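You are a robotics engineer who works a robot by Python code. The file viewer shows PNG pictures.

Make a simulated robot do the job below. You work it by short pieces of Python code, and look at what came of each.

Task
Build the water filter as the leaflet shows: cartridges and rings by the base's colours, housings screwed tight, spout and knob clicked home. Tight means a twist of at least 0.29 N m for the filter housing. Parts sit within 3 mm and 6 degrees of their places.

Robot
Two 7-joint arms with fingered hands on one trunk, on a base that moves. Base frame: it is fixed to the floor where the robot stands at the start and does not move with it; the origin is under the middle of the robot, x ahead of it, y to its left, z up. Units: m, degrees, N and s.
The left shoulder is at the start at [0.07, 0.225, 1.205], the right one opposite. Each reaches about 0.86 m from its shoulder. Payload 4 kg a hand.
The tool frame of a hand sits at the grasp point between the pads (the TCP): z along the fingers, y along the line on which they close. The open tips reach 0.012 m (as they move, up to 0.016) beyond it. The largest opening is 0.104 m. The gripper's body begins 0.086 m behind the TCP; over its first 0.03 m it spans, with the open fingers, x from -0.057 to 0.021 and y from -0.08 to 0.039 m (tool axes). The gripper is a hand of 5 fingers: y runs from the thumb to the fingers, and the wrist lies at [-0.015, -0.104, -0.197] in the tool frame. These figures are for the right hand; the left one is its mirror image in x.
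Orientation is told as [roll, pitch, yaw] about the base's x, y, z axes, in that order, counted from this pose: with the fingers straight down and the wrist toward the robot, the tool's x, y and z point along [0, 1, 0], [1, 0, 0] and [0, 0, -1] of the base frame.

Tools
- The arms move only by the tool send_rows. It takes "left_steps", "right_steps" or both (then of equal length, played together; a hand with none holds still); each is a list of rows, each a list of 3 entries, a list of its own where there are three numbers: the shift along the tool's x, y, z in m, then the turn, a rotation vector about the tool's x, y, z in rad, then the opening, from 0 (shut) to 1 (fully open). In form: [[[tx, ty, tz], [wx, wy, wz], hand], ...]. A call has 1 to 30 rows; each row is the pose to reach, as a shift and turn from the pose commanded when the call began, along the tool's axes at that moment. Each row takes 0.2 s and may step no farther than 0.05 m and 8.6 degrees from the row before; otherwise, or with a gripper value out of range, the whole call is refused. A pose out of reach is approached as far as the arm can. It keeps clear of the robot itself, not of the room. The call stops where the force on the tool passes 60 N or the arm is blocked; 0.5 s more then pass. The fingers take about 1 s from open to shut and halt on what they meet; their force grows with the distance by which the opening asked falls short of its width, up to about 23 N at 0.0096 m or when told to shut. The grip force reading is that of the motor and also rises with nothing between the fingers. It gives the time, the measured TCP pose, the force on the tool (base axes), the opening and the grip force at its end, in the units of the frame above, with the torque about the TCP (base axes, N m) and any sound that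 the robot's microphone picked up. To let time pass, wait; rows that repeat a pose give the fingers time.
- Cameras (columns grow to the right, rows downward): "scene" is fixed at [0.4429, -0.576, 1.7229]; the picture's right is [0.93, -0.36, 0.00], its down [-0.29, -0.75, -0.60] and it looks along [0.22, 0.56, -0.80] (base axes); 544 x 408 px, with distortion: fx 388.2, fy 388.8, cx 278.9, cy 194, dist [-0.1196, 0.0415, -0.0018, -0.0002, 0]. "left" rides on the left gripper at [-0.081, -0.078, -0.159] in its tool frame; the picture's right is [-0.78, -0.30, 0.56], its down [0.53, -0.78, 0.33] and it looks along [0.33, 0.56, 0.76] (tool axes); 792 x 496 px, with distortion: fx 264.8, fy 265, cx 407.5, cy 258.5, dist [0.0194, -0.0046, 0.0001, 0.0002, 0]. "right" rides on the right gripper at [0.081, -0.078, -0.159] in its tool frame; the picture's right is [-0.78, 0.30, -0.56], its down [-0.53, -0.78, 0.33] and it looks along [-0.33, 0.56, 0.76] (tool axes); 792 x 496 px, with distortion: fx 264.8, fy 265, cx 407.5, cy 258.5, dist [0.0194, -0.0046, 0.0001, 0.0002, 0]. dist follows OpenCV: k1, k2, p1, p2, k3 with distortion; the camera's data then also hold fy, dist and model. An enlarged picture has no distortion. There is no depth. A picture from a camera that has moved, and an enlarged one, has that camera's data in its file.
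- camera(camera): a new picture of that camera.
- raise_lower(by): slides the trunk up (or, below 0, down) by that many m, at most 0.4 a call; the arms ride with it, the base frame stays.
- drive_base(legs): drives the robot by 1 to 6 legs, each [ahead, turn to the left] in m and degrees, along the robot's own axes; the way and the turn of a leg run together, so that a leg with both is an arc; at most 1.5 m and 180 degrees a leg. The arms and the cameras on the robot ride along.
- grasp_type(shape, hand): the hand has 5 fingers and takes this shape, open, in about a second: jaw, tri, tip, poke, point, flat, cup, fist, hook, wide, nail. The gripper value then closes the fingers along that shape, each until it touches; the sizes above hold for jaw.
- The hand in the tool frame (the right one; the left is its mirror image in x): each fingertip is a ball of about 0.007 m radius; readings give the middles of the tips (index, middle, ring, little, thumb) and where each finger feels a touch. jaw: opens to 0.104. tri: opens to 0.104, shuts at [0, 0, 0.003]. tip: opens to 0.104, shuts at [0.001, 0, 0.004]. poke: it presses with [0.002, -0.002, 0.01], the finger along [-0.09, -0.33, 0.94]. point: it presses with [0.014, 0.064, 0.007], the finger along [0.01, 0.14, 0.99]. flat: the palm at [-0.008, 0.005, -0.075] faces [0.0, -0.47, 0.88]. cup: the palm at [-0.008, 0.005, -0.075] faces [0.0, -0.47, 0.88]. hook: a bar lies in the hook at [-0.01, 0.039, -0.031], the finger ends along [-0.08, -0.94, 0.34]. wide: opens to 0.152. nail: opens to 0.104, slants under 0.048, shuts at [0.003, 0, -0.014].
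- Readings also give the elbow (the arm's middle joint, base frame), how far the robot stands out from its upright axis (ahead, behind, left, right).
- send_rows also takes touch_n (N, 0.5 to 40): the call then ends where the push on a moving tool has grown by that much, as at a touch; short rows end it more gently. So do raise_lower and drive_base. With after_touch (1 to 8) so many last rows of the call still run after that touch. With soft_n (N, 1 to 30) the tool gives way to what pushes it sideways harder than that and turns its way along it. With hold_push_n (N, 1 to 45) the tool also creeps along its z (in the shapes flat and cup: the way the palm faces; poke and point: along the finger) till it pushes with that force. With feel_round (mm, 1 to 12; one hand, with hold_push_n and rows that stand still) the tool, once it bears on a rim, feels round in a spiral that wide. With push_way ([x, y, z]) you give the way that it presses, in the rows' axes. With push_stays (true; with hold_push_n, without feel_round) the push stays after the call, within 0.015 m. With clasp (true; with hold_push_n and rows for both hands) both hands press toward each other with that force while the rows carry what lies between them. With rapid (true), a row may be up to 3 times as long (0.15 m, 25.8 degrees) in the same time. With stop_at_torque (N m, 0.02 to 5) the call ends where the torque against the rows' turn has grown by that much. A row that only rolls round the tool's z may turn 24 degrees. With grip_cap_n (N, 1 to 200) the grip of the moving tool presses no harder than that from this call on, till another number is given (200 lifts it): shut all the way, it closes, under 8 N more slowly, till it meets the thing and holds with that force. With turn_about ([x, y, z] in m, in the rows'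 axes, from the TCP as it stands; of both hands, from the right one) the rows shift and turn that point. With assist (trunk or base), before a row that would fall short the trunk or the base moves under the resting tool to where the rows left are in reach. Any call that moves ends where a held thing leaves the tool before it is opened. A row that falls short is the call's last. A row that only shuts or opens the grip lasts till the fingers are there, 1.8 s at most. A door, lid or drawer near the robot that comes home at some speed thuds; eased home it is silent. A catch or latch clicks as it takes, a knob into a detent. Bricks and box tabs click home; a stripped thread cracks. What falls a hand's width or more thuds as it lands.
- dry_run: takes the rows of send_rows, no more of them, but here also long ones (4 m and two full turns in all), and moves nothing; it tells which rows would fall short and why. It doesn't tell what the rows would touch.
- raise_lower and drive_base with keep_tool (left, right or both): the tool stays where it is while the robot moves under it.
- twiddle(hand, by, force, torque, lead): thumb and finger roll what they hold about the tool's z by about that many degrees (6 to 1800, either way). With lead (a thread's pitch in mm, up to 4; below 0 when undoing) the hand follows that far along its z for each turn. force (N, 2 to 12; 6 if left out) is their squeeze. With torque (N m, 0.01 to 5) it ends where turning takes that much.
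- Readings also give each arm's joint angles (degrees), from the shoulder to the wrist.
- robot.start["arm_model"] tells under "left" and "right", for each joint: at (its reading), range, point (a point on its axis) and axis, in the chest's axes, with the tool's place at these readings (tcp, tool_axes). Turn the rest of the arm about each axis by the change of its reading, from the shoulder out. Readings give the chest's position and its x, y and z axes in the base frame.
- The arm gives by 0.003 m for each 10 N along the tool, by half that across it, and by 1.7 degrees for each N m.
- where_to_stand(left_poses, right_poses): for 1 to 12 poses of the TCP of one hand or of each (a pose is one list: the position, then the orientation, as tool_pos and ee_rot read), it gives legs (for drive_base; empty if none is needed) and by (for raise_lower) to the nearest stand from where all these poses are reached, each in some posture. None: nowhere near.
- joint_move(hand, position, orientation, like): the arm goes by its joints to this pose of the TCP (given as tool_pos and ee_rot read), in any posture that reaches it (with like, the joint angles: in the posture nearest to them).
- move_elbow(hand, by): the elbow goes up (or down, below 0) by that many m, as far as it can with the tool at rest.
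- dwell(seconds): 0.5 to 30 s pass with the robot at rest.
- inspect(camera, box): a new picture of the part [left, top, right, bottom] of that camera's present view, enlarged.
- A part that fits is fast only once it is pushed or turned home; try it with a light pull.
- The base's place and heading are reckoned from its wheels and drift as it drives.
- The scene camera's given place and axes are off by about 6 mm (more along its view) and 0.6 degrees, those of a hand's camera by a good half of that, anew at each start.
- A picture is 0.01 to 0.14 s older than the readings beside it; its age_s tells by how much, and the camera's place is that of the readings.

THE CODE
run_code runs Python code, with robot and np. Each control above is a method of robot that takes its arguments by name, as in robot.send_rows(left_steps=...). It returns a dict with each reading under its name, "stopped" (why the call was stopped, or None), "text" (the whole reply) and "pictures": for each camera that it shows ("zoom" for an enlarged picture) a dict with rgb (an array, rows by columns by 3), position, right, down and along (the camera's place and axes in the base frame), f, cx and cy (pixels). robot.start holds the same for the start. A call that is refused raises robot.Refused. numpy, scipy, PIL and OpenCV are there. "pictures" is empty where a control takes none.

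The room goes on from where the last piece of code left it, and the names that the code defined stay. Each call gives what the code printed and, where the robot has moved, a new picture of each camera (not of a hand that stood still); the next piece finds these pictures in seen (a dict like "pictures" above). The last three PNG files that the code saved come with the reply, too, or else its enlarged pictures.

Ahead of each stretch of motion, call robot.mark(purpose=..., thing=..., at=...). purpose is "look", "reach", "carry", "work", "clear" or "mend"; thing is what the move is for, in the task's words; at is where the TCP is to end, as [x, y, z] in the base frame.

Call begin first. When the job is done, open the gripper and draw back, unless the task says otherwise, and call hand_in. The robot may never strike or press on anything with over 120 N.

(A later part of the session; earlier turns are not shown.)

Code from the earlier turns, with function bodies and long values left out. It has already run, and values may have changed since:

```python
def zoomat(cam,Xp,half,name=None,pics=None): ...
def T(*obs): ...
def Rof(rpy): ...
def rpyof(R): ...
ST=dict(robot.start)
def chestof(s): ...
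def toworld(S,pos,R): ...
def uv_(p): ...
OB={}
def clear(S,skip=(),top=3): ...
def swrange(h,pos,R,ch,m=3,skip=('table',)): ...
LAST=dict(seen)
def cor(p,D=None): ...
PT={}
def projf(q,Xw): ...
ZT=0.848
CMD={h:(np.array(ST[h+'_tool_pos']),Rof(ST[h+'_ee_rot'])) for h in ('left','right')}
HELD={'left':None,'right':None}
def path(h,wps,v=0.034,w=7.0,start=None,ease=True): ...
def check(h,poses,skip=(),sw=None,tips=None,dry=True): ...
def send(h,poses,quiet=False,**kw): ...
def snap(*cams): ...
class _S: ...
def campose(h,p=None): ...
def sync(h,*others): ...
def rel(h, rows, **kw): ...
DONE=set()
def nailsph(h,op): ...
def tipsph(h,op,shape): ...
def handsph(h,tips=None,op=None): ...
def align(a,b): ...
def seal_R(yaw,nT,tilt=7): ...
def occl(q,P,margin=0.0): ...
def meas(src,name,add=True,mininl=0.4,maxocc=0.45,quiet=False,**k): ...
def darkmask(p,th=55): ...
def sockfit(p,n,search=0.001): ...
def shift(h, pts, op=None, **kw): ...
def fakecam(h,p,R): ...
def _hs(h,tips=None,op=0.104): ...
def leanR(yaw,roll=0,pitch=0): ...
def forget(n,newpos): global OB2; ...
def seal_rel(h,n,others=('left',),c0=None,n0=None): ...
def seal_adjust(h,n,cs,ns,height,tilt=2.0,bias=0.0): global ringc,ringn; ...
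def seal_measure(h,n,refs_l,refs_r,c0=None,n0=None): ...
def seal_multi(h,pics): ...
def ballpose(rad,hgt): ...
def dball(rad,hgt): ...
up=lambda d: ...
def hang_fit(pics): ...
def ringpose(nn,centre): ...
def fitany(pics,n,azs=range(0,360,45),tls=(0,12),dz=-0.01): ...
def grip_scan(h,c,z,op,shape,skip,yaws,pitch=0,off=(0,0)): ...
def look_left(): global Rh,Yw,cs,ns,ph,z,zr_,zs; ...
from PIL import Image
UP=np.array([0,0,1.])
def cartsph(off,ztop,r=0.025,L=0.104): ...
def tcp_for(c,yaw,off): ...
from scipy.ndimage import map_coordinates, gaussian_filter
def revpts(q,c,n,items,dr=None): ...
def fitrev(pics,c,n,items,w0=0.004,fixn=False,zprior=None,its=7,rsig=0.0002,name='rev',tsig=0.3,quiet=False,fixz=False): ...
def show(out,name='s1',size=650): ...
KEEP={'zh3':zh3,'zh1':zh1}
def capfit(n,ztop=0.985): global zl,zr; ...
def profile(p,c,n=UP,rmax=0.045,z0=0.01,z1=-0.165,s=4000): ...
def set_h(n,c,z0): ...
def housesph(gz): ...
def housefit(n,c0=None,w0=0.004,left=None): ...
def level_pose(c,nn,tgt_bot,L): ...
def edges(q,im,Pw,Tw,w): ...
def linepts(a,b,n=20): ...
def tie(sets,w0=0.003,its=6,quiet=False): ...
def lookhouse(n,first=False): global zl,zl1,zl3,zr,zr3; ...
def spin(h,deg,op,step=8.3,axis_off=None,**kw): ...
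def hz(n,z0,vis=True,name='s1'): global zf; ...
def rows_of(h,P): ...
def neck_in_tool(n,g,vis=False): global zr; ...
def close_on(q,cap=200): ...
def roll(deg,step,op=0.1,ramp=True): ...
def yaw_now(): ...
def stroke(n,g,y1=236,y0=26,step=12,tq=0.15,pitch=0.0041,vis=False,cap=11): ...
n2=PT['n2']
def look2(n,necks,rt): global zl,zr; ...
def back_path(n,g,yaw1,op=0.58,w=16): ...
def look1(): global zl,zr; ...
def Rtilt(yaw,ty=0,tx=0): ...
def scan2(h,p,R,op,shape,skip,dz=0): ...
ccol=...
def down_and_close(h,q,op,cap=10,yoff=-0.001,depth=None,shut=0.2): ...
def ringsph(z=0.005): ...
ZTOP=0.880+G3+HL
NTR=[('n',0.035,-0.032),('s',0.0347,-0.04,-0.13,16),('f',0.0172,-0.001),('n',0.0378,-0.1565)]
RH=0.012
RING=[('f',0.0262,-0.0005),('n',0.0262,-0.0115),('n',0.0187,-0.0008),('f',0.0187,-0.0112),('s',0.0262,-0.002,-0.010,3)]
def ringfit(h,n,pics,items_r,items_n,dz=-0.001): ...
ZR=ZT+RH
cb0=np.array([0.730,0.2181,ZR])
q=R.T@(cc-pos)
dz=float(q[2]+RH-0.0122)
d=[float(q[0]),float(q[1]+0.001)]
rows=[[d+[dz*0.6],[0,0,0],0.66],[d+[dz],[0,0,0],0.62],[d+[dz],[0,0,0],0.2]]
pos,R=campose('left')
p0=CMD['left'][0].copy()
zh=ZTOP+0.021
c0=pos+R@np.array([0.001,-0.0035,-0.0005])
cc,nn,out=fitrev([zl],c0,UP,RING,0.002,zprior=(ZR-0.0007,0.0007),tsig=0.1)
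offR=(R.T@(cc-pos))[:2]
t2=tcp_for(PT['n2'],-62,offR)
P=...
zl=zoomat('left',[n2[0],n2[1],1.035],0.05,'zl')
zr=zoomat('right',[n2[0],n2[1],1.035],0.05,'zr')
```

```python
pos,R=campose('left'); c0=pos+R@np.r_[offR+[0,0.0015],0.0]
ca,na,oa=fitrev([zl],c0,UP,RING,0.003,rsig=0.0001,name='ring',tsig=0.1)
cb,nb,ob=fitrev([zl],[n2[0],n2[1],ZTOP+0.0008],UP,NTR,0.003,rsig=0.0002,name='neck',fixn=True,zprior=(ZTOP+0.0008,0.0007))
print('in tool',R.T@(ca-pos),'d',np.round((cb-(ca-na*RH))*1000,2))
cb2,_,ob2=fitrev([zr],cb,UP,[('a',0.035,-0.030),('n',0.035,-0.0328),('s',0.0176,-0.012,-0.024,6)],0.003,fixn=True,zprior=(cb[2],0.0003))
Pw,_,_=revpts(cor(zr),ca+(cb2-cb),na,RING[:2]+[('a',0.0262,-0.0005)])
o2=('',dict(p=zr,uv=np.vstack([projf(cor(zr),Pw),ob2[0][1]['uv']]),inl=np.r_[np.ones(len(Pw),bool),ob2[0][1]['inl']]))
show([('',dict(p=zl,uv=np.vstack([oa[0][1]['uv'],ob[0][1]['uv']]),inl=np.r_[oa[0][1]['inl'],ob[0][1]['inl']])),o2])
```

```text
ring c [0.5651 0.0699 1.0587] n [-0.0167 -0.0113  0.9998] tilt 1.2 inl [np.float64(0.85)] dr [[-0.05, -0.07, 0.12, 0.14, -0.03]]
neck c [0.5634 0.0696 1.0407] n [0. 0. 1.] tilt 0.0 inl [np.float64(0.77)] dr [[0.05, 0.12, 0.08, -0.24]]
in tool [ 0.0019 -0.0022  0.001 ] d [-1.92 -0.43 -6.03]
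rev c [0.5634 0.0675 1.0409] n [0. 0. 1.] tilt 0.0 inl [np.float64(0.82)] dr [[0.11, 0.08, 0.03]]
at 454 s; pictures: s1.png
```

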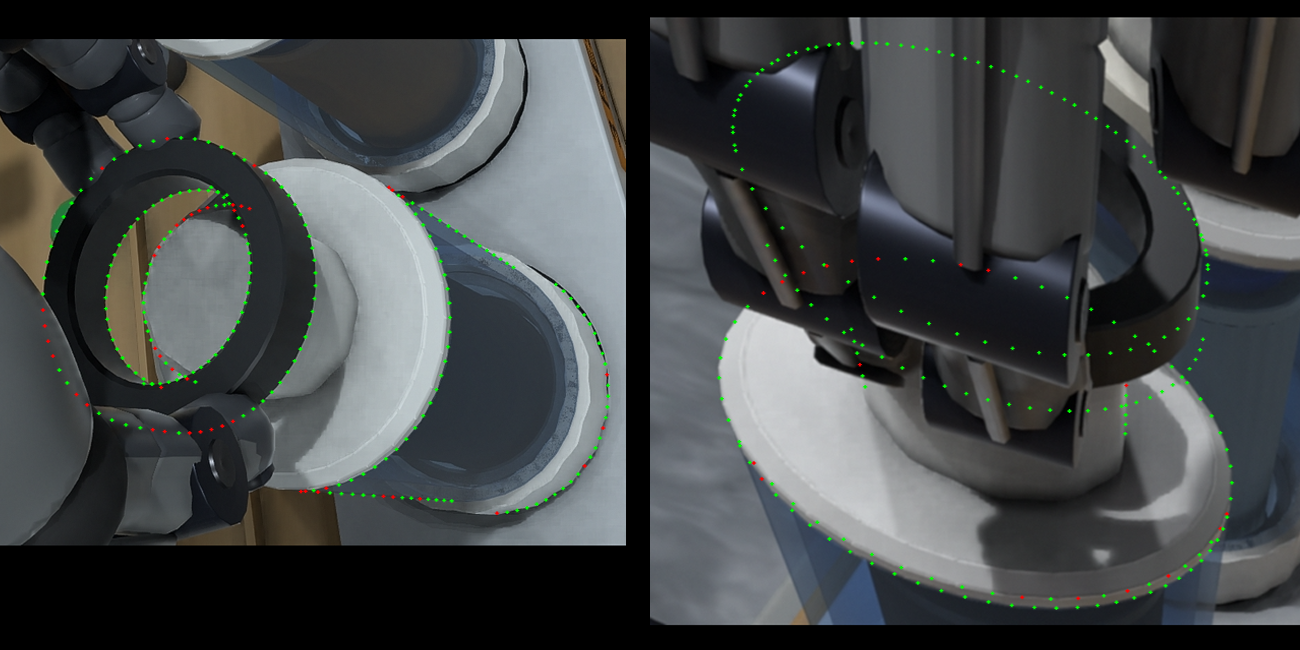

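```python
RING=[('f',0.0260,-0.0005),('n',0.0260,-0.0115),('n',0.0188,-0.0008),('f',0.0188,-0.0112),('s',0.0260,-0.002,-0.010,3)]
tie([(zr,[(np.array([n2[0],n2[1],ZTOP+0.0008]),[('a',0.035,-0.030),('n',0.035,-0.0328),('s',0.0176,-0.012,-0.024,6)])])])
tie([(zl,[(np.array([n2[0],n2[1],ZTOP+0.0008]),NTR)])])
pos,R=campose('left')
ca,na,oa=fitrev([zl],ca+[0.001,0,0.0015],UP,RING,0.003,rsig=0.0001,name='ring',tsig=0.1)
def partial_fit(ca,na):
    q=cor(zr); im=gaussian_filter(np.log(zr['rgb'].astype(float)+12),(1,1,0)); ray=ca-np.array(cor(zl)['position']); ray/=-ray[2]
    res=[]
    for t in np.arange(-0.003,0.0041,0.00025):
        c=ca-ray*t; Pw,Tw,_=revpts(q,c,na,[('n',0.026,-0.012),('a',0.026,-0.0003),('a',0.0195,0.0)]); uv=projf(q,Pw)
        m=(uv[:,0]>470)&(uv[:,1]>130)
        tt=projf(q,Pw+Tw*1e-4)-uv; tt/=np.linalg.norm(tt,axis=1)[:,None]; N=np.c_[-tt[:,1],tt[:,0]]
        g=np.linalg.norm(np.stack([map_coordinates(im[...,k],(uv+N)[m].T[::-1],order=1)-map_coordinates(im[...,k],(uv-N)[m].T[::-1],order=1) for k in range(3)],-1),axis=1).mean()
        res.append((g,t,c,uv[m]))
    print([(round(t*1000,2),round(g,3)) for g,t,_,_ in res])
    return max(res,key=lambda x:x[0])
g_,t_,ca2,uv=partial_fit(ca,na)
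show([('',dict(p=zr,uv=uv,inl=np.ones(len(uv),bool)))],'s1',500)
cb=np.array([n2[0],n2[1],ZTOP+0.0008])
print(t_,ca2,'d',np.round((cb-(ca2-na*RH))*1000,2),'in tool',R.T@(ca2-pos))
```

```text
tie [ 0.7   1.42 -0.12  1.39 -0.91 -1.46] [0.81]
tie [ 1.09 -0.43  0.23  0.1  -1.04 -0.1 ] [0.74]
ring c [0.5658 0.0696 1.0599] n [-0.0125 -0.014   0.9998] tilt 1.1 inl [np.float64(0.84)] dr [[-0.02, -0.02, 0.03, 0.07, -0.01]]
[(np.float64(-3.0), np.float64(0.094)), (np.float64(-2.75), np.float64(0.094)), (np.float64(-2.5), np.float64(0.09)), (np.float64(-2.25), np.float64(0.084)), (np.float64(-2.0), np.float64(0.075)), (np.float64(-1.75), np.float64(0.082)), (np.float64(-1.5), np.float64(0.096)), (np.float64(-1.25), np.float64(0.105)), (np.float64(-1.0), np.float64(0.115)), (np.float64(-0.75), np.float64(0.127)), (np.float64(-0.5), np.float64(0.126)), (np.float64(-0.25), np.float64(0.138)), (np.float64(0.0), np.float64(0.161)), (np.float64(0.25), np.float64(0.188)), (np.float64(0.5), np.float64(0.207)), (np.float64(0.75), np.float64(0.228)), (np.float64(1.0), np.float64(0.276)), (np.float64(1.25), np.float64(0.39)), (np.float64(1.5), np.float64(0.382)), (np.float64(1.75), np.float64(0.347)), (np.float64(2.0), np.float64(0.5)), (np.float64(2.25), np.float64(0.326)), (np.float64(2.5), np.float64(0.21)), (np.float64(2.75), np.float64(0.186)), (np.float64(3.0), np.float64(0.178)), (np.float64(3.25), np.float64(0.168)), (np.float64(3.5), np.float64(0.122)), (np.float64(3.75), np.float64(0.133)), (np.float64(4.0), np.float64(0.129))]
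0.0020000000000000044 [0.5644 0.07   1.0619] d [ 0.03 -1.02 -8.76] in tool [ 0.0013 -0.0026 -0.0021]
at 454 s; pictures: s1.png
```

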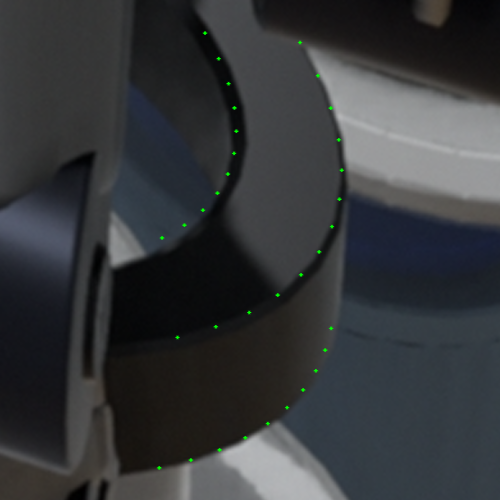

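```python
CMD['left']=campose('left'); R=CMD['left'][1]
d=np.array([-0.0003,-0.001,0]); z0=CMD['left'][0][2]
steps=[d+[0,0,-z] for z in (0.004,0.008,0.012,0.017,0.022,0.027,0.032,0.036,0.040)]
t=robot.dry_run(left_steps=[[(R.T@s).tolist(),[0,0,0],0.2] for s in steps])['text']; print(t[:200]); assert t.startswith('every row')
r=shift('left',steps,touch_n=4.5)
print('went down',z0-CMD['left'][0][2])
snap('right')
zl=zoomat('left',[n2[0],n2[1],1.025],0.05,'zl'); zr=zoomat('right',[n2[0],n2[1],1.025],0.05,'zr')
```

```text
every row is in reach
left fingertips at the last pose, as now bent (base frame): [[0.57, 0.037, 1.018], [0.586, 0.045, 1.018], [0.585, 0.08, 1.087], [0.595, 0.086, 1.092], [0.55, 0.092, 1.019]]
STOPPED: stopped in row 9 (left hand): the force on the tool changed by as much as was asked; the commanded pose now lies on the row's line, as far along as the tool got
t 456.2 | tool_pos [0.5644, 0.0651, 1.0261] | ee_rot [0.0, 0.1, -62.1] | force [0.3, 0.6, 0.0] | wrist_torque [0.04, -0.02, 0.02] | opening 0.0423 | gripper_force 9.7 | joint angles [121.9, 1.3, -146.4, 115.4, -24.7, -8.3, 143.2] | elbow [0.4605, 0.316, 1.4856]
   > left_touch: [[-0.0066, 0.0216, 0.0044], [0.0083, 0.0225, 0.0042], -, -, [0.0009, -0.0271, 0.0027]]
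   > left joints allow a turn about the tool's z of: [360.0, 0.0]
   > stopped in row 9 (left hand): the force on the tool changed by as much as was asked; the commanded pose now lies on the row's line, as far along as the tool got
left at [0.565  0.0654 1.0265] [ -0.11  -0.05 -62.14]
went down 0.03324328271055199
at 456 s; pictures: scene, left, zl.png, zr.png
```

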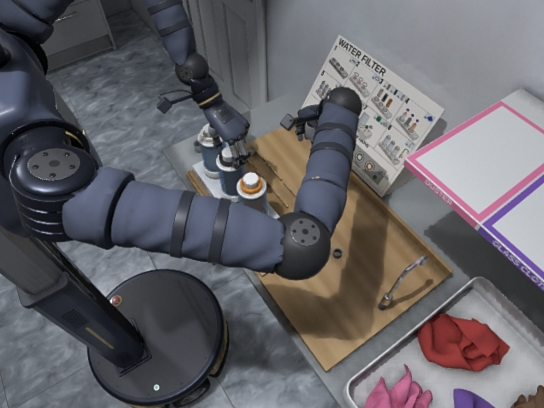

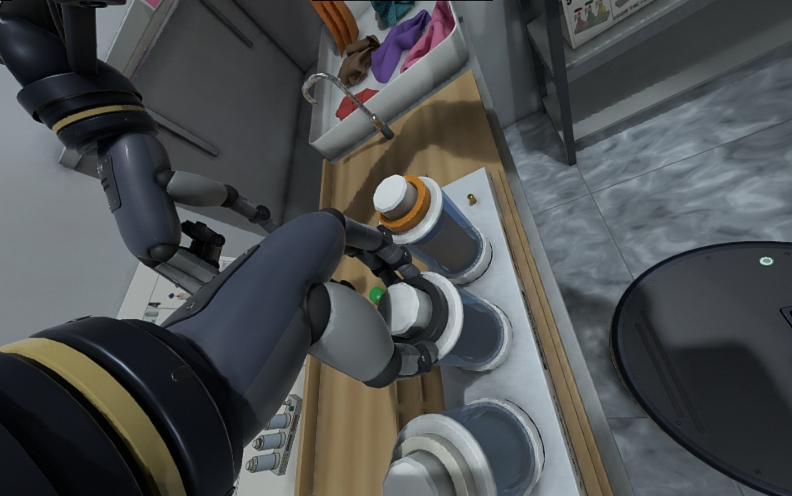

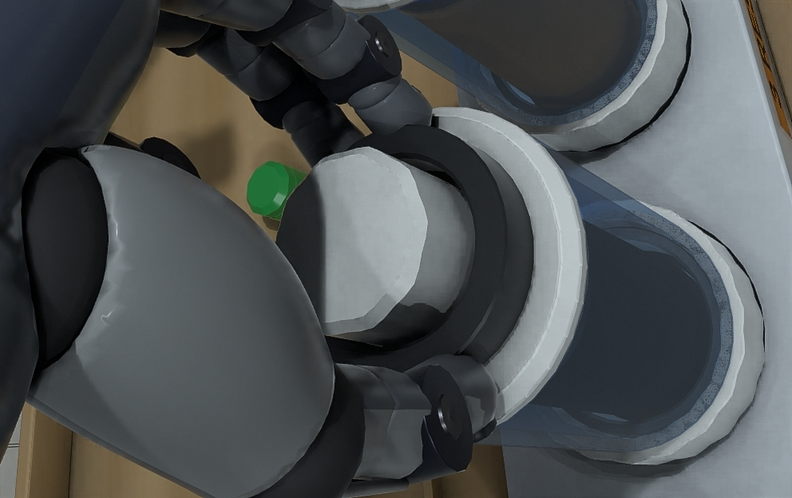

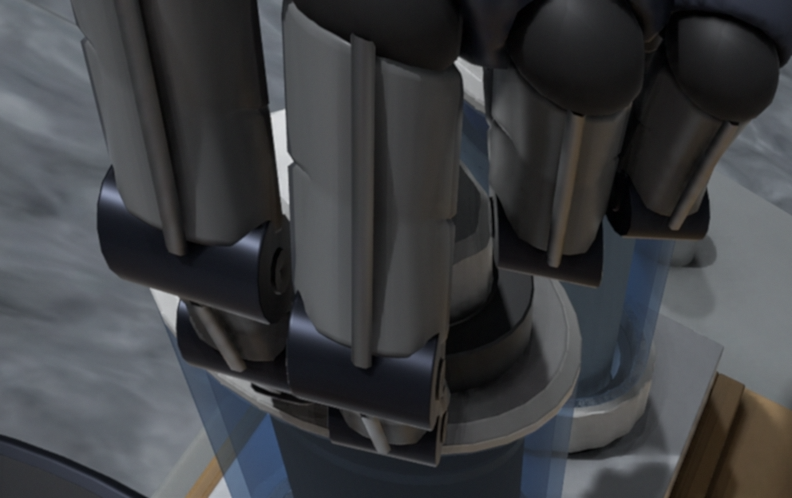

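```python
HELD['left']=None
OB['H2'].append(('c',PT['n2'].copy(),0.0263,ZTOP-0.027,ZTOP-0.015))
ch_=chestof(ST)
camt=np.array([-0.081,-0.078,-0.159]); Rc=np.array([[-0.78,-0.30,0.56],[0.53,-0.78,0.33],[0.33,0.56,0.76]])
res=[]
for yaw in (-60,-45,-30,-15):
  for pitch in (-20,-35,-50):
    for cam in ([0.27,0.07,1.0],[0.29,0.06,0.98],[0.26,0.10,1.0],[0.30,0.04,1.02]):
        R=Rof([0,pitch,yaw]); p=np.array(cam)-R@camt
        uvs=[]
        for X in (PT['stem'],PT['hole'],PT['hole']+[0,0,0.19]):
            v=Rc@(R.T@(X-cam)); uvs.append((int(407+265*v[0]/v[2]),int(258+265*v[1]/v[2])))
        S=toworld(tipsph('left',0.02,'tri'),p,R); cl=clear(S,top=1)
        o=swrange('left',p,R,ch_)
        wr=p+R@np.array([0.015,-0.104,-0.197])
        if o and cl[0][0]>0.035: print(yaw,pitch,cam,'tcp',np.round(p,3),'wrist',np.round(wr,2),uvs,cl,(o[0][0],o[-1][0]))
```

```text
-60 -20 [0.27, 0.07, 1.0] tcp [ 0.404 -0.     0.877] wrist [0.33 0.15 1.03] [(332, 230), (322, 243), (189, 141)] [(0.0656, 'table', 39)] (0, 100)
-60 -20 [0.29, 0.06, 0.98] tcp [ 0.424 -0.01   0.857] wrist [0.35 0.14 1.01] [(324, 222), (315, 237), (165, 122)] [(0.0411, 'table', 39)] (0, 100)
-60 -20 [0.26, 0.1, 1.0] tcp [0.394 0.03  0.877] wrist [0.32 0.18 1.03] [(338, 215), (328, 229), (206, 131)] [(0.0681, 'table', 39)] (0, 100)
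-60 -20 [0.3, 0.04, 1.02] tcp [ 0.434 -0.03   0.897] wrist [0.36 0.12 1.05] [(347, 253), (334, 264), (193, 160)] [(0.0629, 'table', 39)] (0, 110)
-60 -35 [0.27, 0.07, 1.0] tcp [ 0.418 -0.024  0.914] wrist [0.33 0.16 1.02] [(372, 279), (361, 291), (263, 194)] [(0.0857, 'H2', 6)] (0, 100)
-60 -35 [0.29, 0.06, 0.98] tcp [ 0.438 -0.034  0.894] wrist [0.35 0.15 1.  ] [(365, 271), (354, 285), (248, 179)] [(0.0626, 'table', 32)] (0, 100)
-60 -35 [0.26, 0.1, 1.0] tcp [0.408 0.006 0.914] wrist [0.32 0.19 1.02] [(379, 266), (368, 278), (278, 186)] [(0.0821, 'H2', 45)] (0, 100)
-60 -35 [0.3, 0.04, 1.02] tcp [ 0.448 -0.054  0.934] wrist [0.36 0.13 1.04] [(382, 303), (369, 313), (263, 209)] [(0.0584, 'H3', 45)] (0, 110)
-60 -50 [0.27, 0.07, 1.0] tcp [ 0.426 -0.038  0.958] wrist [0.33 0.16 1.  ] [(404, 333), (392, 345), (314, 241)] [(0.0859, 'H2', 44)] (0, 100)
-60 -50 [0.29, 0.06, 0.98] tcp [ 0.446 -0.048  0.938] wrist [0.35 0.15 0.98] [(399, 324), (386, 337), (304, 227)] [(0.0696, 'H3', 45)] (0, 100)
-60 -50 [0.26, 0.1, 1.0] tcp [ 0.416 -0.008  0.958] wrist [0.32 0.19 1.  ] [(413, 320), (401, 332), (328, 235)] [(0.0822, 'H2', 45)] (0, 100)
-60 -50 [0.3, 0.04, 1.02] tcp [ 0.456 -0.068  0.978] wrist [0.36 0.13 1.02] [(413, 361), (398, 370), (312, 255)] [(0.0629, 'H3', 45)] (0, 110)
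-45 -20 [0.27, 0.07, 1.0] tcp [0.418 0.037 0.877] wrist [0.31 0.16 1.03] [(380, 179), (369, 191), (253, 75)] [(0.0462, 'table', 39)] (0, 100)
-45 -20 [0.26, 0.1, 1.0] tcp [0.408 0.067 0.877] wrist [0.3  0.19 1.03] [(387, 165), (376, 178), (268, 64)] [(0.0483, 'table', 39)] (0, 100)
-45 -20 [0.3, 0.04, 1.02] tcp [0.448 0.007 0.897] wrist [0.34 0.13 1.05] [(391, 204), (378, 214), (256, 95)] [(0.0421, 'H2', 45)] (0, 110)
-45 -35 [0.27, 0.07, 1.0] tcp [0.437 0.018 0.914] wrist [0.31 0.17 1.02] [(422, 235), (410, 246), (323, 144)] [(0.0556, 'H2', 45)] (0, 100)
-45 -35 [0.29, 0.06, 0.98] tcp [0.457 0.008 0.894] wrist [0.33 0.16 1.  ] [(416, 227), (405, 239), (310, 128)] [(0.0391, 'H2', 45)] (0, 100)
-45 -35 [0.26, 0.1, 1.0] tcp [0.427 0.048 0.914] wrist [0.3  0.2  1.02] [(430, 222), (418, 234), (337, 136)] [(0.064, 'H2', 45)] (0, 100)
-45 -35 [0.3, 0.04, 1.02] tcp [ 0.467 -0.012  0.934] wrist [0.34 0.14 1.04] [(431, 259), (417, 267), (323, 160)] [(0.0398, 'H2', 45)] (0, 100)
-45 -50 [0.27, 0.07, 1.0] tcp [0.449 0.006 0.958] wrist [0.31 0.17 1.  ] [(460, 292), (447, 302), (374, 201)] [(0.0557, 'H2', 45)] (0, 100)
-45 -50 [0.29, 0.06, 0.98] tcp [ 0.469 -0.004  0.938] wrist [0.33 0.16 0.98] [(454, 283), (442, 295), (364, 187)] [(0.039, 'H2', 45)] (0, 100)
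-45 -50 [0.26, 0.1, 1.0] tcp [0.439 0.036 0.958] wrist [0.3 0.2 1. ] [(469, 280), (456, 291), (387, 195)] [(0.064, 'H2', 45)] (0, 100)
-45 -50 [0.3, 0.04, 1.02] tcp [ 0.479 -0.024  0.978] wrist [0.34 0.14 1.02] [(468, 319), (453, 326), (371, 215)] [(0.0442, 'H2', 44)] (0, 100)
-30 -20 [0.27, 0.07, 1.0] tcp [0.421 0.076 0.877] wrist [0.29 0.17 1.03] [(434, 130), (421, 142), (316, 1)] [(0.0374, 'table', 39)] (0, 90)
-30 -20 [0.26, 0.1, 1.0] tcp [0.411 0.106 0.877] wrist [0.28 0.2  1.03] [(444, 114), (430, 129), (332, -11)] [(0.0391, 'table', 39)] (0, 90)
-30 -35 [0.27, 0.07, 1.0] tcp [0.445 0.063 0.914] wrist [0.28 0.17 1.02] [(478, 193), (465, 203), (382, 90)] [(0.0528, 'base', 39)] (0, 90)
-30 -35 [0.26, 0.1, 1.0] tcp [0.435 0.093 0.914] wrist [0.27 0.2  1.02] [(488, 179), (474, 191), (397, 80)] [(0.0493, 'H1', 45)] (0, 90)
-30 -50 [0.27, 0.07, 1.0] tcp [0.459 0.054 0.958] wrist [0.28 0.18 1.  ] [(521, 254), (506, 264), (431, 157)] [(0.0455, 'H2', 39)] (0, 90)
-30 -50 [0.26, 0.1, 1.0] tcp [0.449 0.084 0.958] wrist [0.27 0.21 1.  ] [(532, 242), (517, 253), (445, 150)] [(0.0494, 'H1', 45)] (0, 90)
-15 -20 [0.27, 0.07, 1.0] tcp [0.414 0.115 0.877] wrist [0.26 0.17 1.03] [(504, 76), (486, 90), (390, -95)] [(0.0362, 'table', 39)] (0, 80)
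-15 -20 [0.26, 0.1, 1.0] tcp [0.404 0.145 0.877] wrist [0.25 0.2  1.03] [(519, 56), (499, 74), (410, -114)] [(0.0377, 'table', 39)] (0, 80)
-15 -20 [0.3, 0.04, 1.02] tcp [0.444 0.085 0.897] wrist [0.29 0.14 1.05] [(507, 111), (488, 120), (388, -61)] [(0.0357, 'base', 39)] (0, 90)
-15 -35 [0.27, 0.07, 1.0] tcp [0.441 0.108 0.914] wrist [0.25 0.17 1.02] [(548, 147), (531, 159), (450, 22)] [(0.0481, 'H1', 45)] (0, 80)
-15 -35 [0.26, 0.1, 1.0] tcp [0.431 0.138 0.914] wrist [0.24 0.2  1.02] [(564, 131), (544, 145), (467, 8)] [(0.0503, 'base', 39)] (0, 80)
-15 -50 [0.27, 0.07, 1.0] tcp [0.457 0.104 0.958] wrist [0.25 0.17 1.  ] [(598, 213), (578, 224), (497, 103)] [(0.0453, 'H1', 39)] (0, 80)
-15 -50 [0.26, 0.1, 1.0] tcp [0.447 0.134 0.958] wrist [0.24 0.2  1.  ] [(615, 198), (593, 211), (513, 93)] [(0.0396, 'H1', 39)] (0, 80)
at 456 s; pictures: none, as the robot has not moved
```

```python
Rp=Rof([0,-33,-36]); pk=np.array([0.262,0.085,1.005])-Rp@camt; print(pk)
p0=CMD['left'][0].copy()
La=[(p0,CMD['left'][1],0.64)]
Lb=path('left',[([p0[0]-0.002,p0[1],1.066],-62,0.64),([0.50,0.06,1.07],-62,0.55),([0.45,0.058,1.0],[0,-14,-54],0.35),(pk,[0,-33,-36],0.15)],v=0.03)
Lb=[(p,R,0.64 if i<2 else o) for i,(p,R,o) in enumerate(Lb)]
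check('left',La+Lb)
```

```text
[0.4326 0.0612 0.9141]
14 rows; clearance: [('hand', 'H2', 0.0034, 0, 32), ('hand', 'H3', 0.0154, 0, 25), ('hand', 'H1', 0.0237, 0, 32), ('hand', 'base', 0.0623, 13, 39), ('hand', 'black', 0.0637, 10, 45), ('hand', 'cap2', 0.0649, 5, 39)]
end q [  79.  -18. -173.  126.  -27. -106.  149.]
dry: every row is in reach
left fingertips at the last pose, as now bent (base frame): [[0.448, 0.039, 0.924], [0.458, 0.052, 0.924], [0.415, 0.103, 0.965], [0.42, 0.114, 0.969], [0.412, 0.075, 0.893]]
at 456 s; pictures: scene
```

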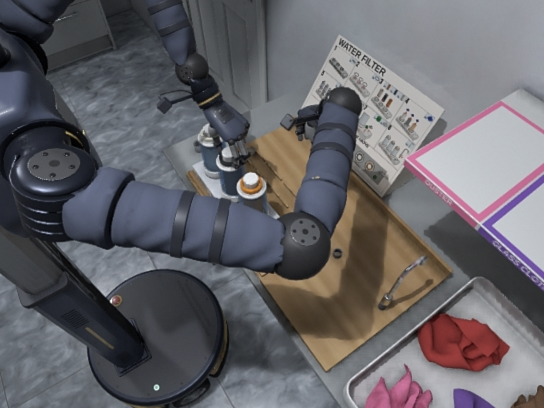

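```python
KN=[('s',0.0128,-0.004,-0.018,8),('n',0.0126,-0.0205),('a',0.0105,0.0)]
ck,_,ok=fitrev([KEEP['knobL'],KEEP['knobR']],[PT['knob'][0],PT['knob'][1],ZT+0.0205],UP,KN,0.002,fixn=True,zprior=(ZT+0.0205,0.001),rsig=0.0005)
Image.fromarray(np.hstack([profile(KEEP['knobL'],ck,rmax=0.018,z0=0.008,z1=-0.032,s=14000),profile(KEEP['stemA'],np.array([PT['stem'][0],PT['stem'][1],0.896]),rmax=0.012,z0=0.008,z1=-0.032,s=14000),profile(KEEP['collarA'],ccol,rmax=0.02,z0=0.008,z1=-0.032,s=14000)])).save('prof.png')
show(ok,'s1',500)
# rails: corners of their tops in the left picture of the collar (ray against heights)
pB=KEEP['collarB']; pA=KEEP['collarA']
for nm,(uB,vB),(uA,vA) in [('far rail end, inner top',(346,430),(498,191)),('far rail end, outer top',(322,436),(514,196)),('near rail end inner top',(594,359),(305,123)),('near rail end outer top',(620,352),(285,118))]:
    X=T((pB,uB,vB),(pA,uA,vA)); X=X[0] if isinstance(X,tuple) else X; print(nm,np.round(uv_(X),4))
print(uv_(ccol))
```

```text
rev c [0.753  0.0118 0.8615] n [0. 0. 1.] tilt 0.0 inl [np.float64(0.77), np.float64(0.33)] dr [[0.01, 0.95, -0.69], [0.23, 2.07, -0.17]]
far rail end, inner top [0.7096 0.0955 0.8479]
far rail end, outer top [0.7131 0.0954 0.8484]
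near rail end inner top [0.6723 0.0954 0.8483]
near rail end outer top [0.6688 0.0954 0.8476]
[0.6907 0.0724 0.8513]
at 456 s; pictures: prof.png, s1.png
```

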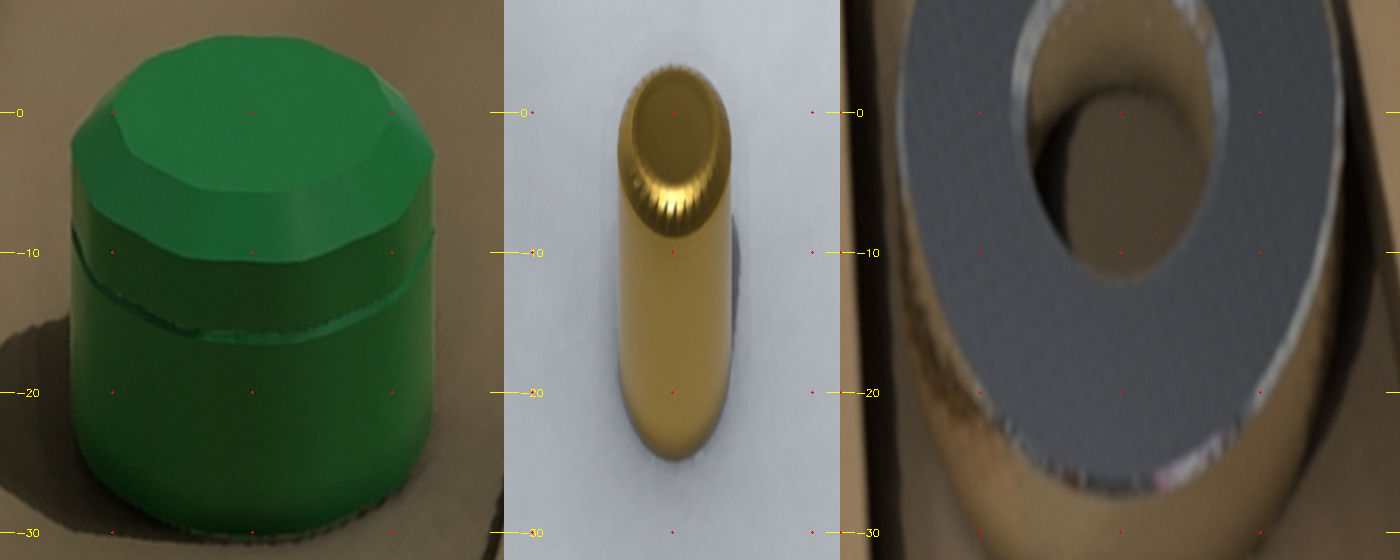

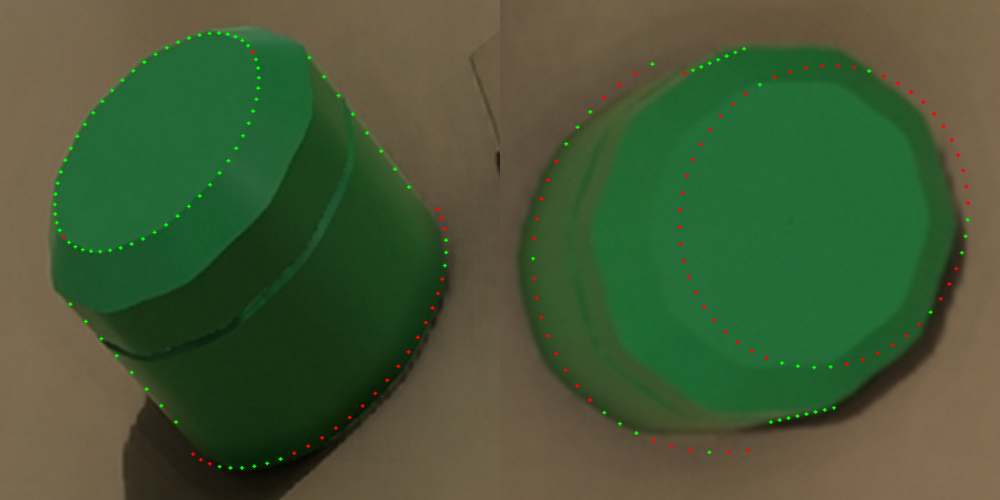

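```python
snap('scene','left','right')
for c_ in ['scene','left','right']:
    Image.fromarray(LAST[c_]['rgb']).resize((LAST[c_]['rgb'].shape[1]*3//2,LAST[c_]['rgb'].shape[0]*3//2),Image.BICUBIC).save('v_'+c_+'.png')
for k in ['t','left_tool_pos','left_ee_rot','left_force','left_opening','left_gripper_force','left_joint angles','left_elbow','right_tool_pos','right_ee_rot','right_opening','right_joint angles','right_elbow','chest position']: print(k,ST[k])
for p,R,o in Lb: print(np.round(p,3),rpyof(R).round(0),round(o,2))
```

```text
t 456.2
left_tool_pos [0.5644, 0.0651, 1.0261]
left_ee_rot [0.0, 0.1, -62.1]
left_force [0.3, 0.6, 0.0]
left_opening 0.0423
left_gripper_force 9.7
left_joint angles [121.9, 1.3, -146.4, 115.4, -24.7, -8.3, 143.2]
left_elbow [0.4605, 0.316, 1.4856]
right_tool_pos [0.7484, 0.0103, 1.0507]
right_ee_rot [0.0, 0.5, 87.9]
right_opening 0.0458
right_joint angles [72.0, 43.1, -76.2, 86.4, 98.9, -60.4, -38.9]
right_elbow [0.5649, -0.3341, 1.2526]
chest position [0.1613, 0.0177, 1.3267]
[0.565 0.065 1.036] [ -0.  -0. -62.] 0.64
[0.564 0.065 1.056] [ -0.  -0. -62.] 0.64
[0.547 0.064 1.068] [  0.   0. -62.] 0.62
[0.52  0.061 1.07 ] [  0.   0. -62.] 0.58
[0.492 0.06  1.068] [  0.  -0. -62.] 0.53
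[0.473 0.059 1.049] [  0.  -4. -60.] 0.47
[0.46  0.058 1.024] [  0.  -9. -57.] 0.41
[0.45  0.058 0.999] [  0. -14. -54.] 0.35
[0.442 0.058 0.975] [ -0. -19. -50.] 0.29
[0.437 0.059 0.953] [  0. -24. -45.] 0.23
[0.434 0.06  0.933] [ -0. -29. -41.] 0.19
[0.433 0.061 0.92 ] [  0. -32. -37.] 0.16
[0.433 0.061 0.914] [ -0. -33. -36.] 0.15
at 456 s; pictures: v_scene.png, v_left.png, v_right.png
```

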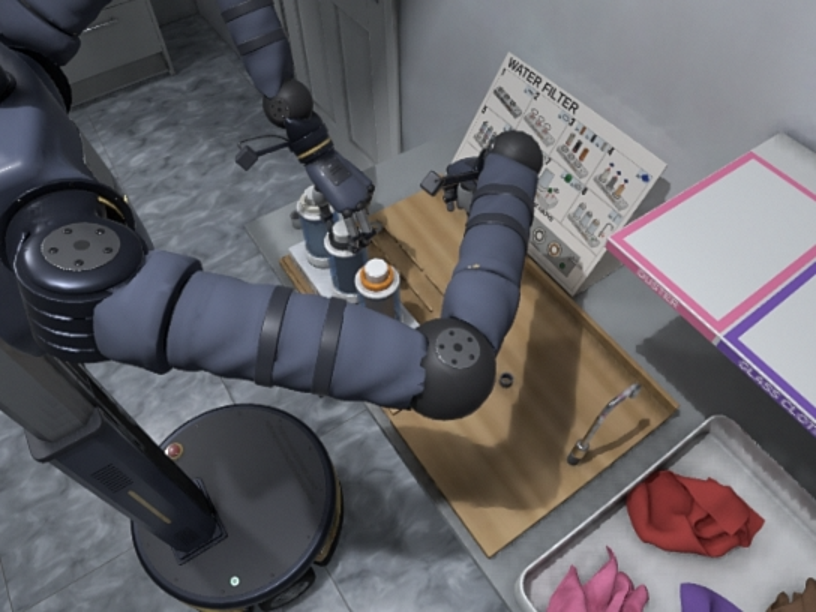

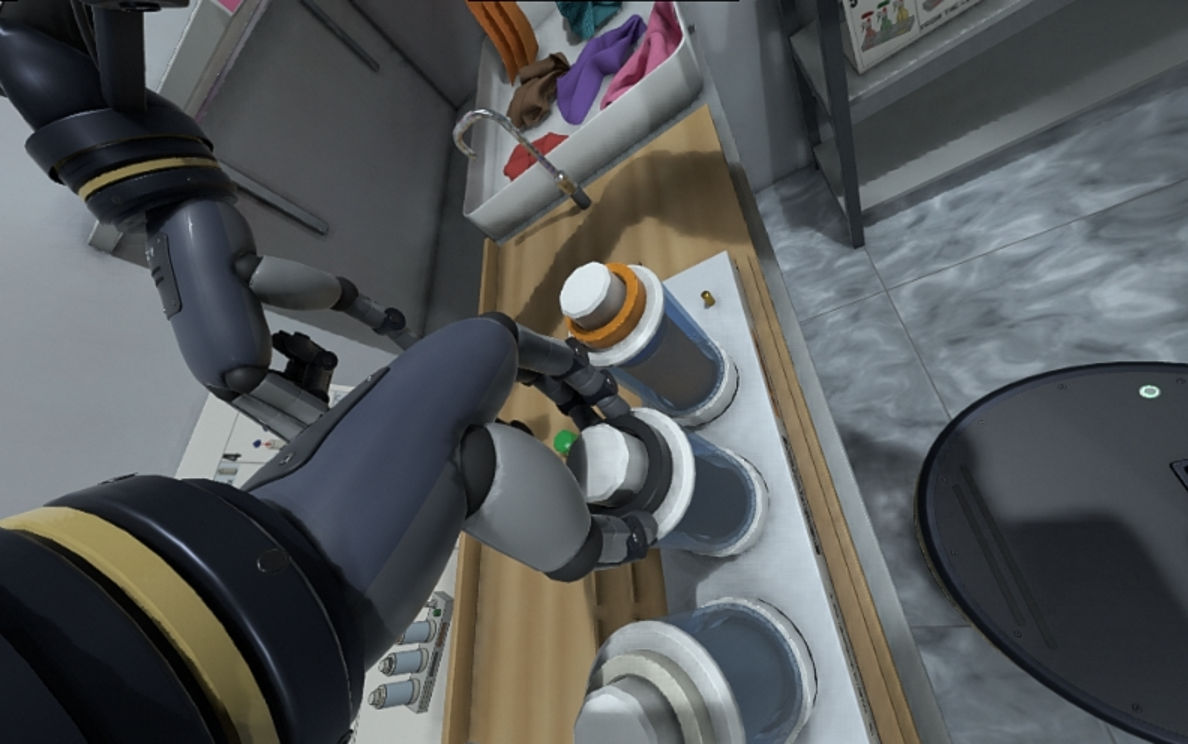

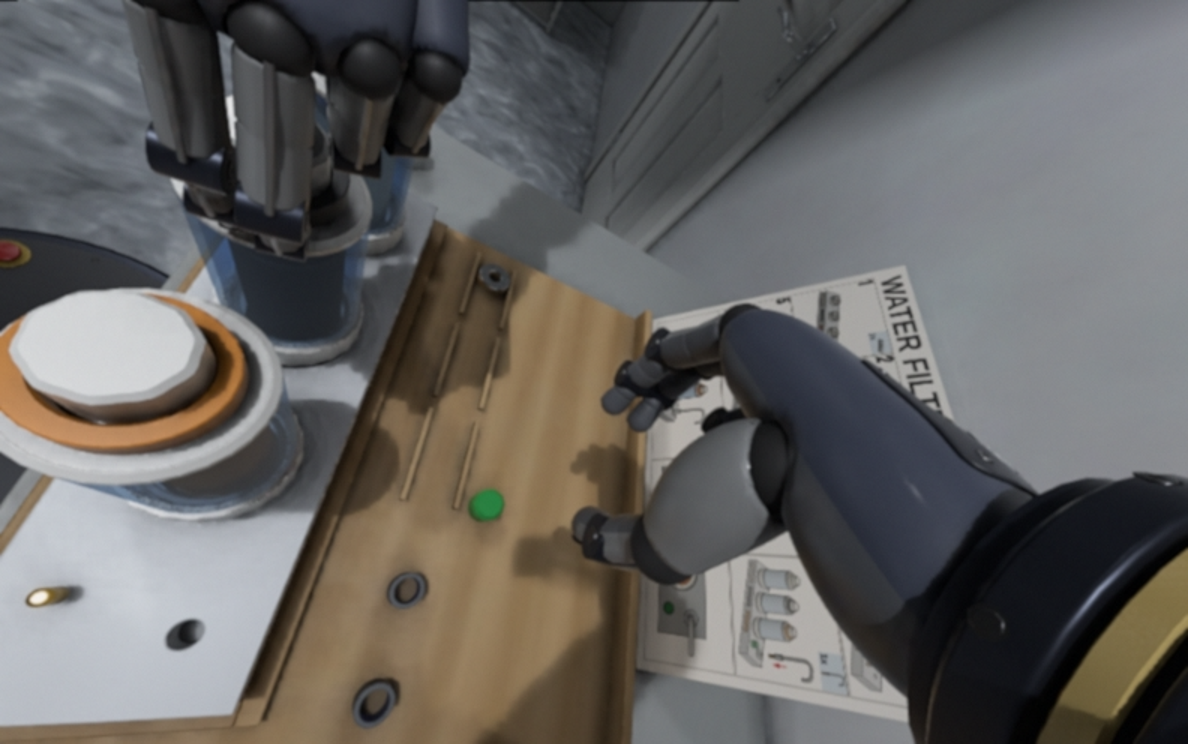

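```python
robot.mark(purpose='clear',thing='black colour ring',at=[0.4326,0.0612,0.914])
r=send('left',La)
print(ST['left_opening'],ST['left_touch'] if 'left_touch' in r else None)
if not r['stopped'] and ST['left_opening']>0.06:
    r=send('left',Lb)
sync('left','right','scene')
print(ST['left_joint angles'],ST['left_elbow'])
```

```text
t 457.7 | tool_pos [0.5643, 0.0651, 1.0261] | ee_rot [0.0, 0.1, -62.1] | force [-0.6, -0.8, -0.2] | wrist_torque [-0.04, -0.03, 0.01] | opening 0.0663 | gripper_force 0.0 | joint angles [121.9, 1.2, -146.4, 115.4, -24.7, -8.3, 143.3] | elbow [0.4605, 0.316, 1.4856]
   > left_mean force: [0.05, -0.12, 0.16]
   > right_mean force: [0.0, 0.28, -0.18]
   > left joints allow a turn about the tool's z of: [360.0, 0.0]
   cmd [0.565  0.0654 1.0265] [ -0.11  -0.05 -62.14]
0.0663 None
t 460.8 | tool_pos [0.4323, 0.0594, 0.9117] | ee_rot [0.2, -33.1, -35.9] | force [-0.2, 0.7, -0.1] | wrist_torque [0.0, 0.01, 0.03] | opening 0.0167 | gripper_force 0.1 | joint angles [53.9, 31.3, -133.4, 125.6, -52.5, -67.1, 103.6] | elbow [0.3609, 0.4567, 1.1431]
   > left joints allow a turn about the tool's z of: [100.0, -150.0]
   cmd [0.4326 0.0612 0.9141] [ -0. -33. -36.]
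left at [0.4319 0.0599 0.9122] [  0.32 -33.11 -36.  ]
[53.9, 31.3, -133.4, 125.6, -52.5, -67.1, 103.6] [0.3609, 0.4567, 1.1431]
at 461 s; pictures: scene, left
```

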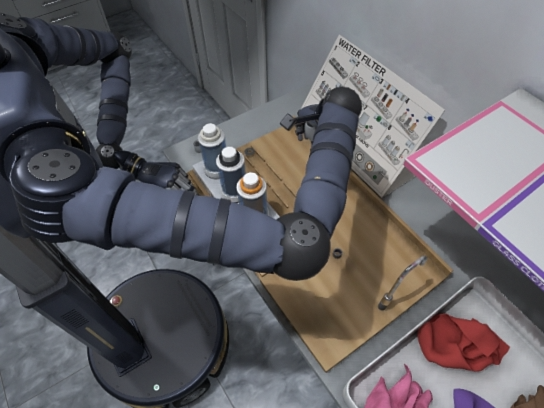

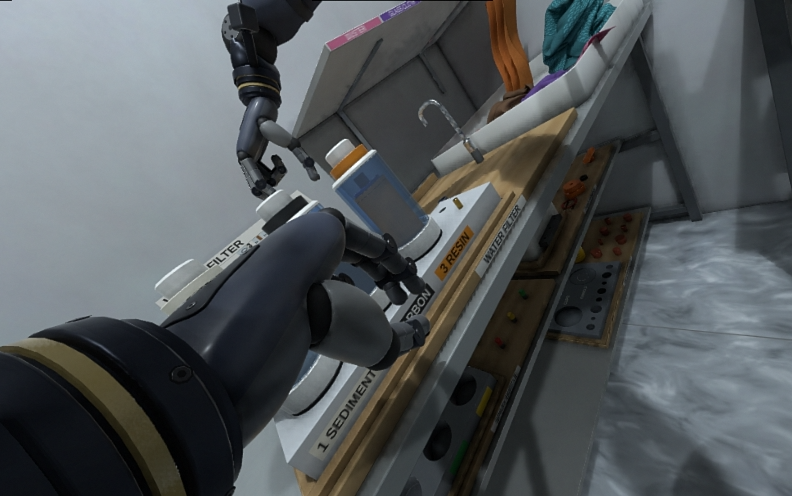

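```python
z1=zoomat('scene',np.array([0.5648,0.069,1.02]),0.05,'a1')
z2=zoomat('right',np.array([0.5648,0.069,1.02]),0.05,'a2')
z3=zoomat('left',np.array([0.575,0.02,1.02]),0.09,'a3')
c,n,out=fitrev([z1,z2],[0.5648,0.069,1.0215],UP,RING,w0=0.003,name='black')
print(PT['black'])
```

```text
black c [0.5653 0.069  1.0242] n [-0.0735  0.1232  0.9897] tilt 8.2 inl [np.float64(0.48), np.float64(0.45)] dr [[-0.08, -0.35, -0.04, -0.02, 0.06], [0.16, 0.54, 0.27, 0.14, 0.11]]
[0.5648 0.069  1.02  ]
at 461 s; pictures: a1.png, a2.png, a3.png
```

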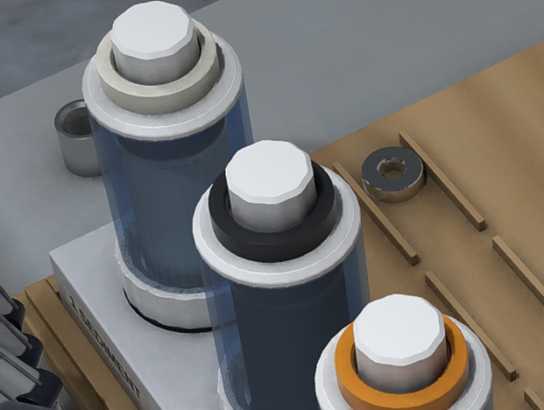

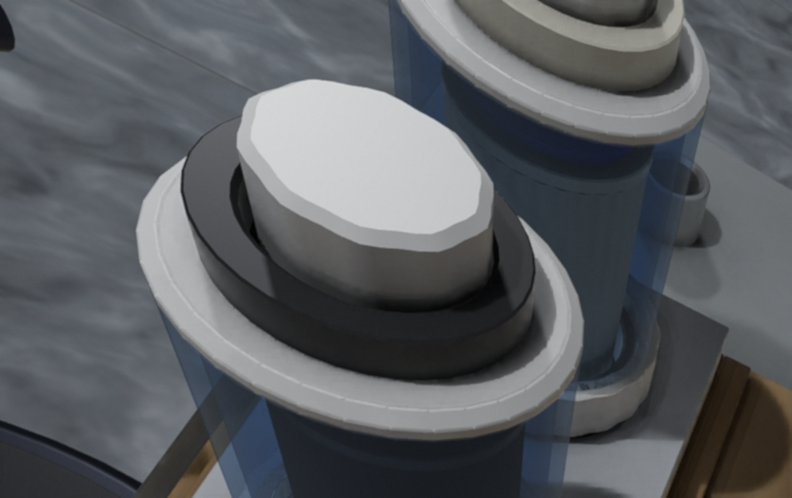

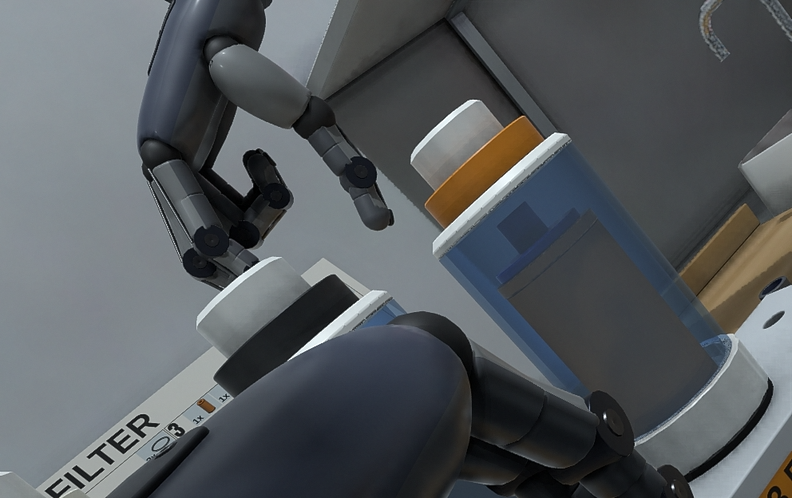

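```python
z3=zoomat('left',np.array([0.5648,0.069,1.02]),0.035,'a3')
z1=zoomat('scene',np.array([0.5648,0.069,1.02]),0.03)
RN=[('n',0.026,-0.0008),('n',0.026,-0.0118),('s',0.026,-0.002,-0.01,4),('n',0.0188,-0.0005)]
c,n,out=fitrev([z1,z2],[0.5648,0.069,1.0215],UP,RN,w0=0.002,name='black'); show(out,'a1')
Image.fromarray(np.hstack([profile(p,np.array([0.5648,0.069,1.041]),z0=0.005,z1=-0.05,s=6000) for p in (z1,z2,z3)])).save('a2.png')
```

```text
black c [0.5648 0.0667 1.0269] n [-0.0629  0.0928  0.9937] tilt 6.4 inl [np.float64(0.56), np.float64(0.6)] dr [[-0.21, -0.3, 0.17, -0.04], [0.55, 0.34, -0.1, -0.1]]
at 461 s; pictures: a3.png, a1.png, a2.png
```

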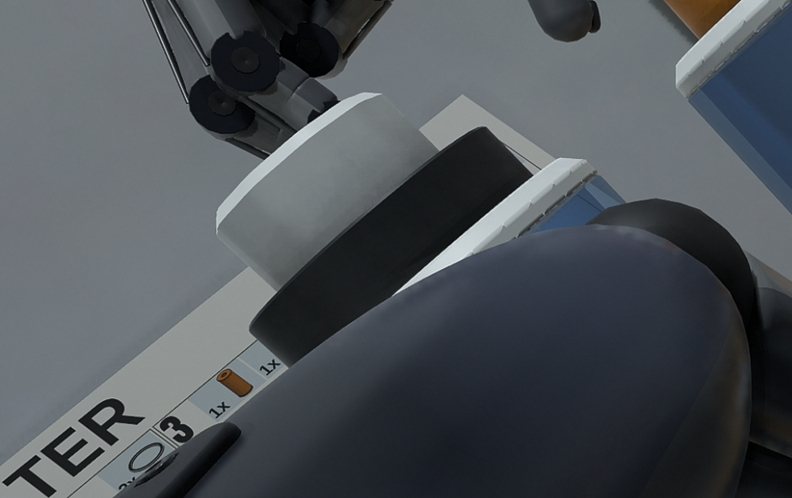

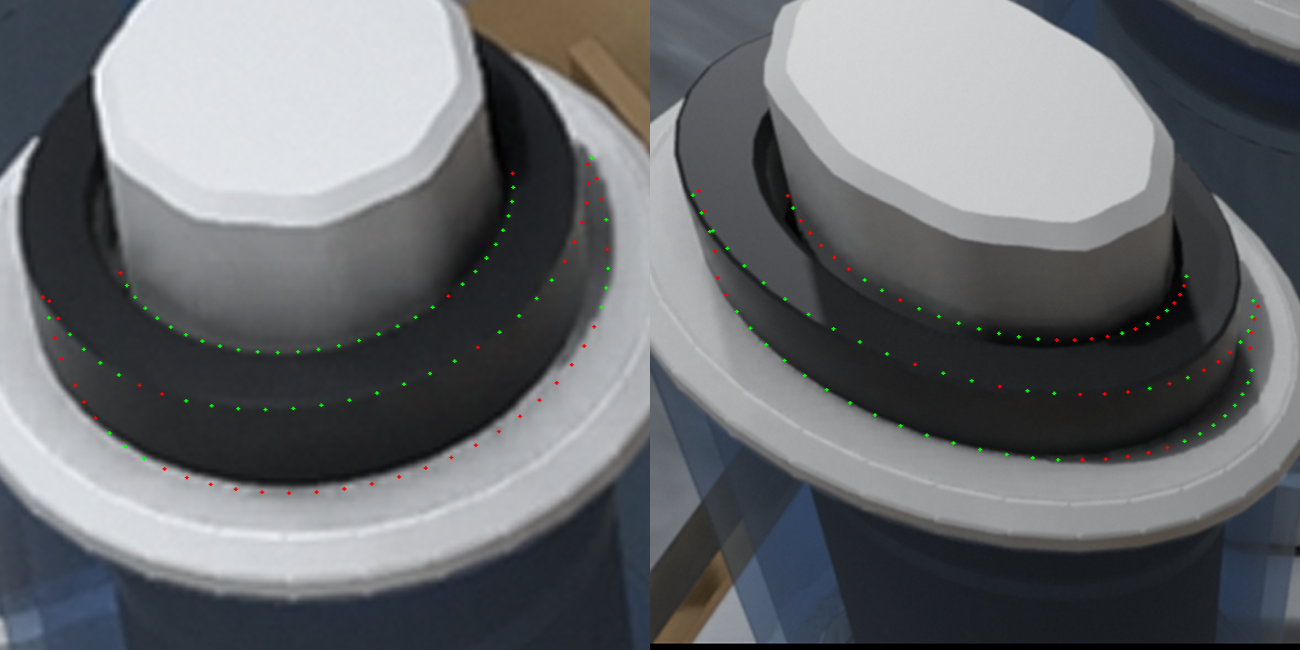

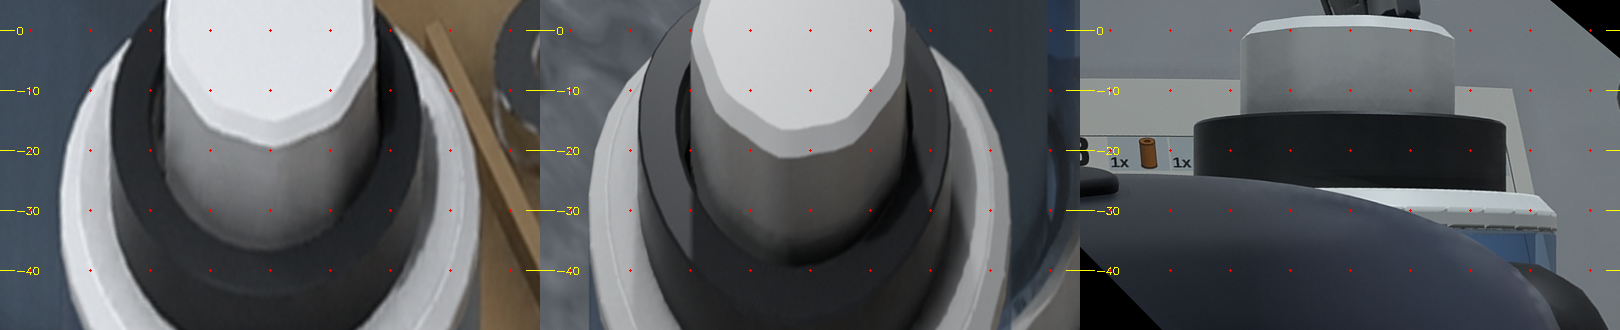

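```python
c,n,out=fitrev([z1,z2],[0.5648,0.0695,1.026],UP,RN,w0=0.0012,name='black')
zk=zoomat('right',np.array([0.752,0.0118,0.855]),0.025,'a1')
zs=zoomat('right',np.array([0.60,-0.109,0.885]),0.04,'a2')
zl=zoomat('left',np.array([0.60,-0.109,0.885]),0.04,'a3')
KEEP['stemR2']=zs; KEEP['stemL2']=zl
ck,n,out=fitrev([zk],[0.752,0.0118,0.8625],UP,KN,w0=0.002,fixn=True,zprior=(0.8625,0.0003),name='knob')
print(uv_(ck[:2]))
```

```text
black c [0.5642 0.07   1.0251] n [0.004  0.0034 1.    ] tilt 0.3 inl [np.float64(0.89), np.float64(0.43)] dr [[-0.16, -0.29, -0.16, 0.21], [0.17, -0.1, 0.06, 0.39]]
knob c [0.7514 0.0108 0.8627] n [0. 0. 1.] tilt 0.0 inl [np.float64(0.49)] dr [[0.08, 0.65, 0.23]]
Traceback (most recent call last):
  File "code234", line 7, in <module>
    print(uv_(ck[:2]))
          ~~~^^^^^^^^
  File "code17", line 5, in uv_
    def uv_(p): return np.array([np.dot(p,EU),np.dot(p,EV),p[2]])
                                 ~~~~~~^^^^^^
ValueError: shapes (2,) and (3,) not aligned: 2 (dim 0) != 3 (dim 0)
at 461 s; pictures: a1.png, a2.png, a3.png
```

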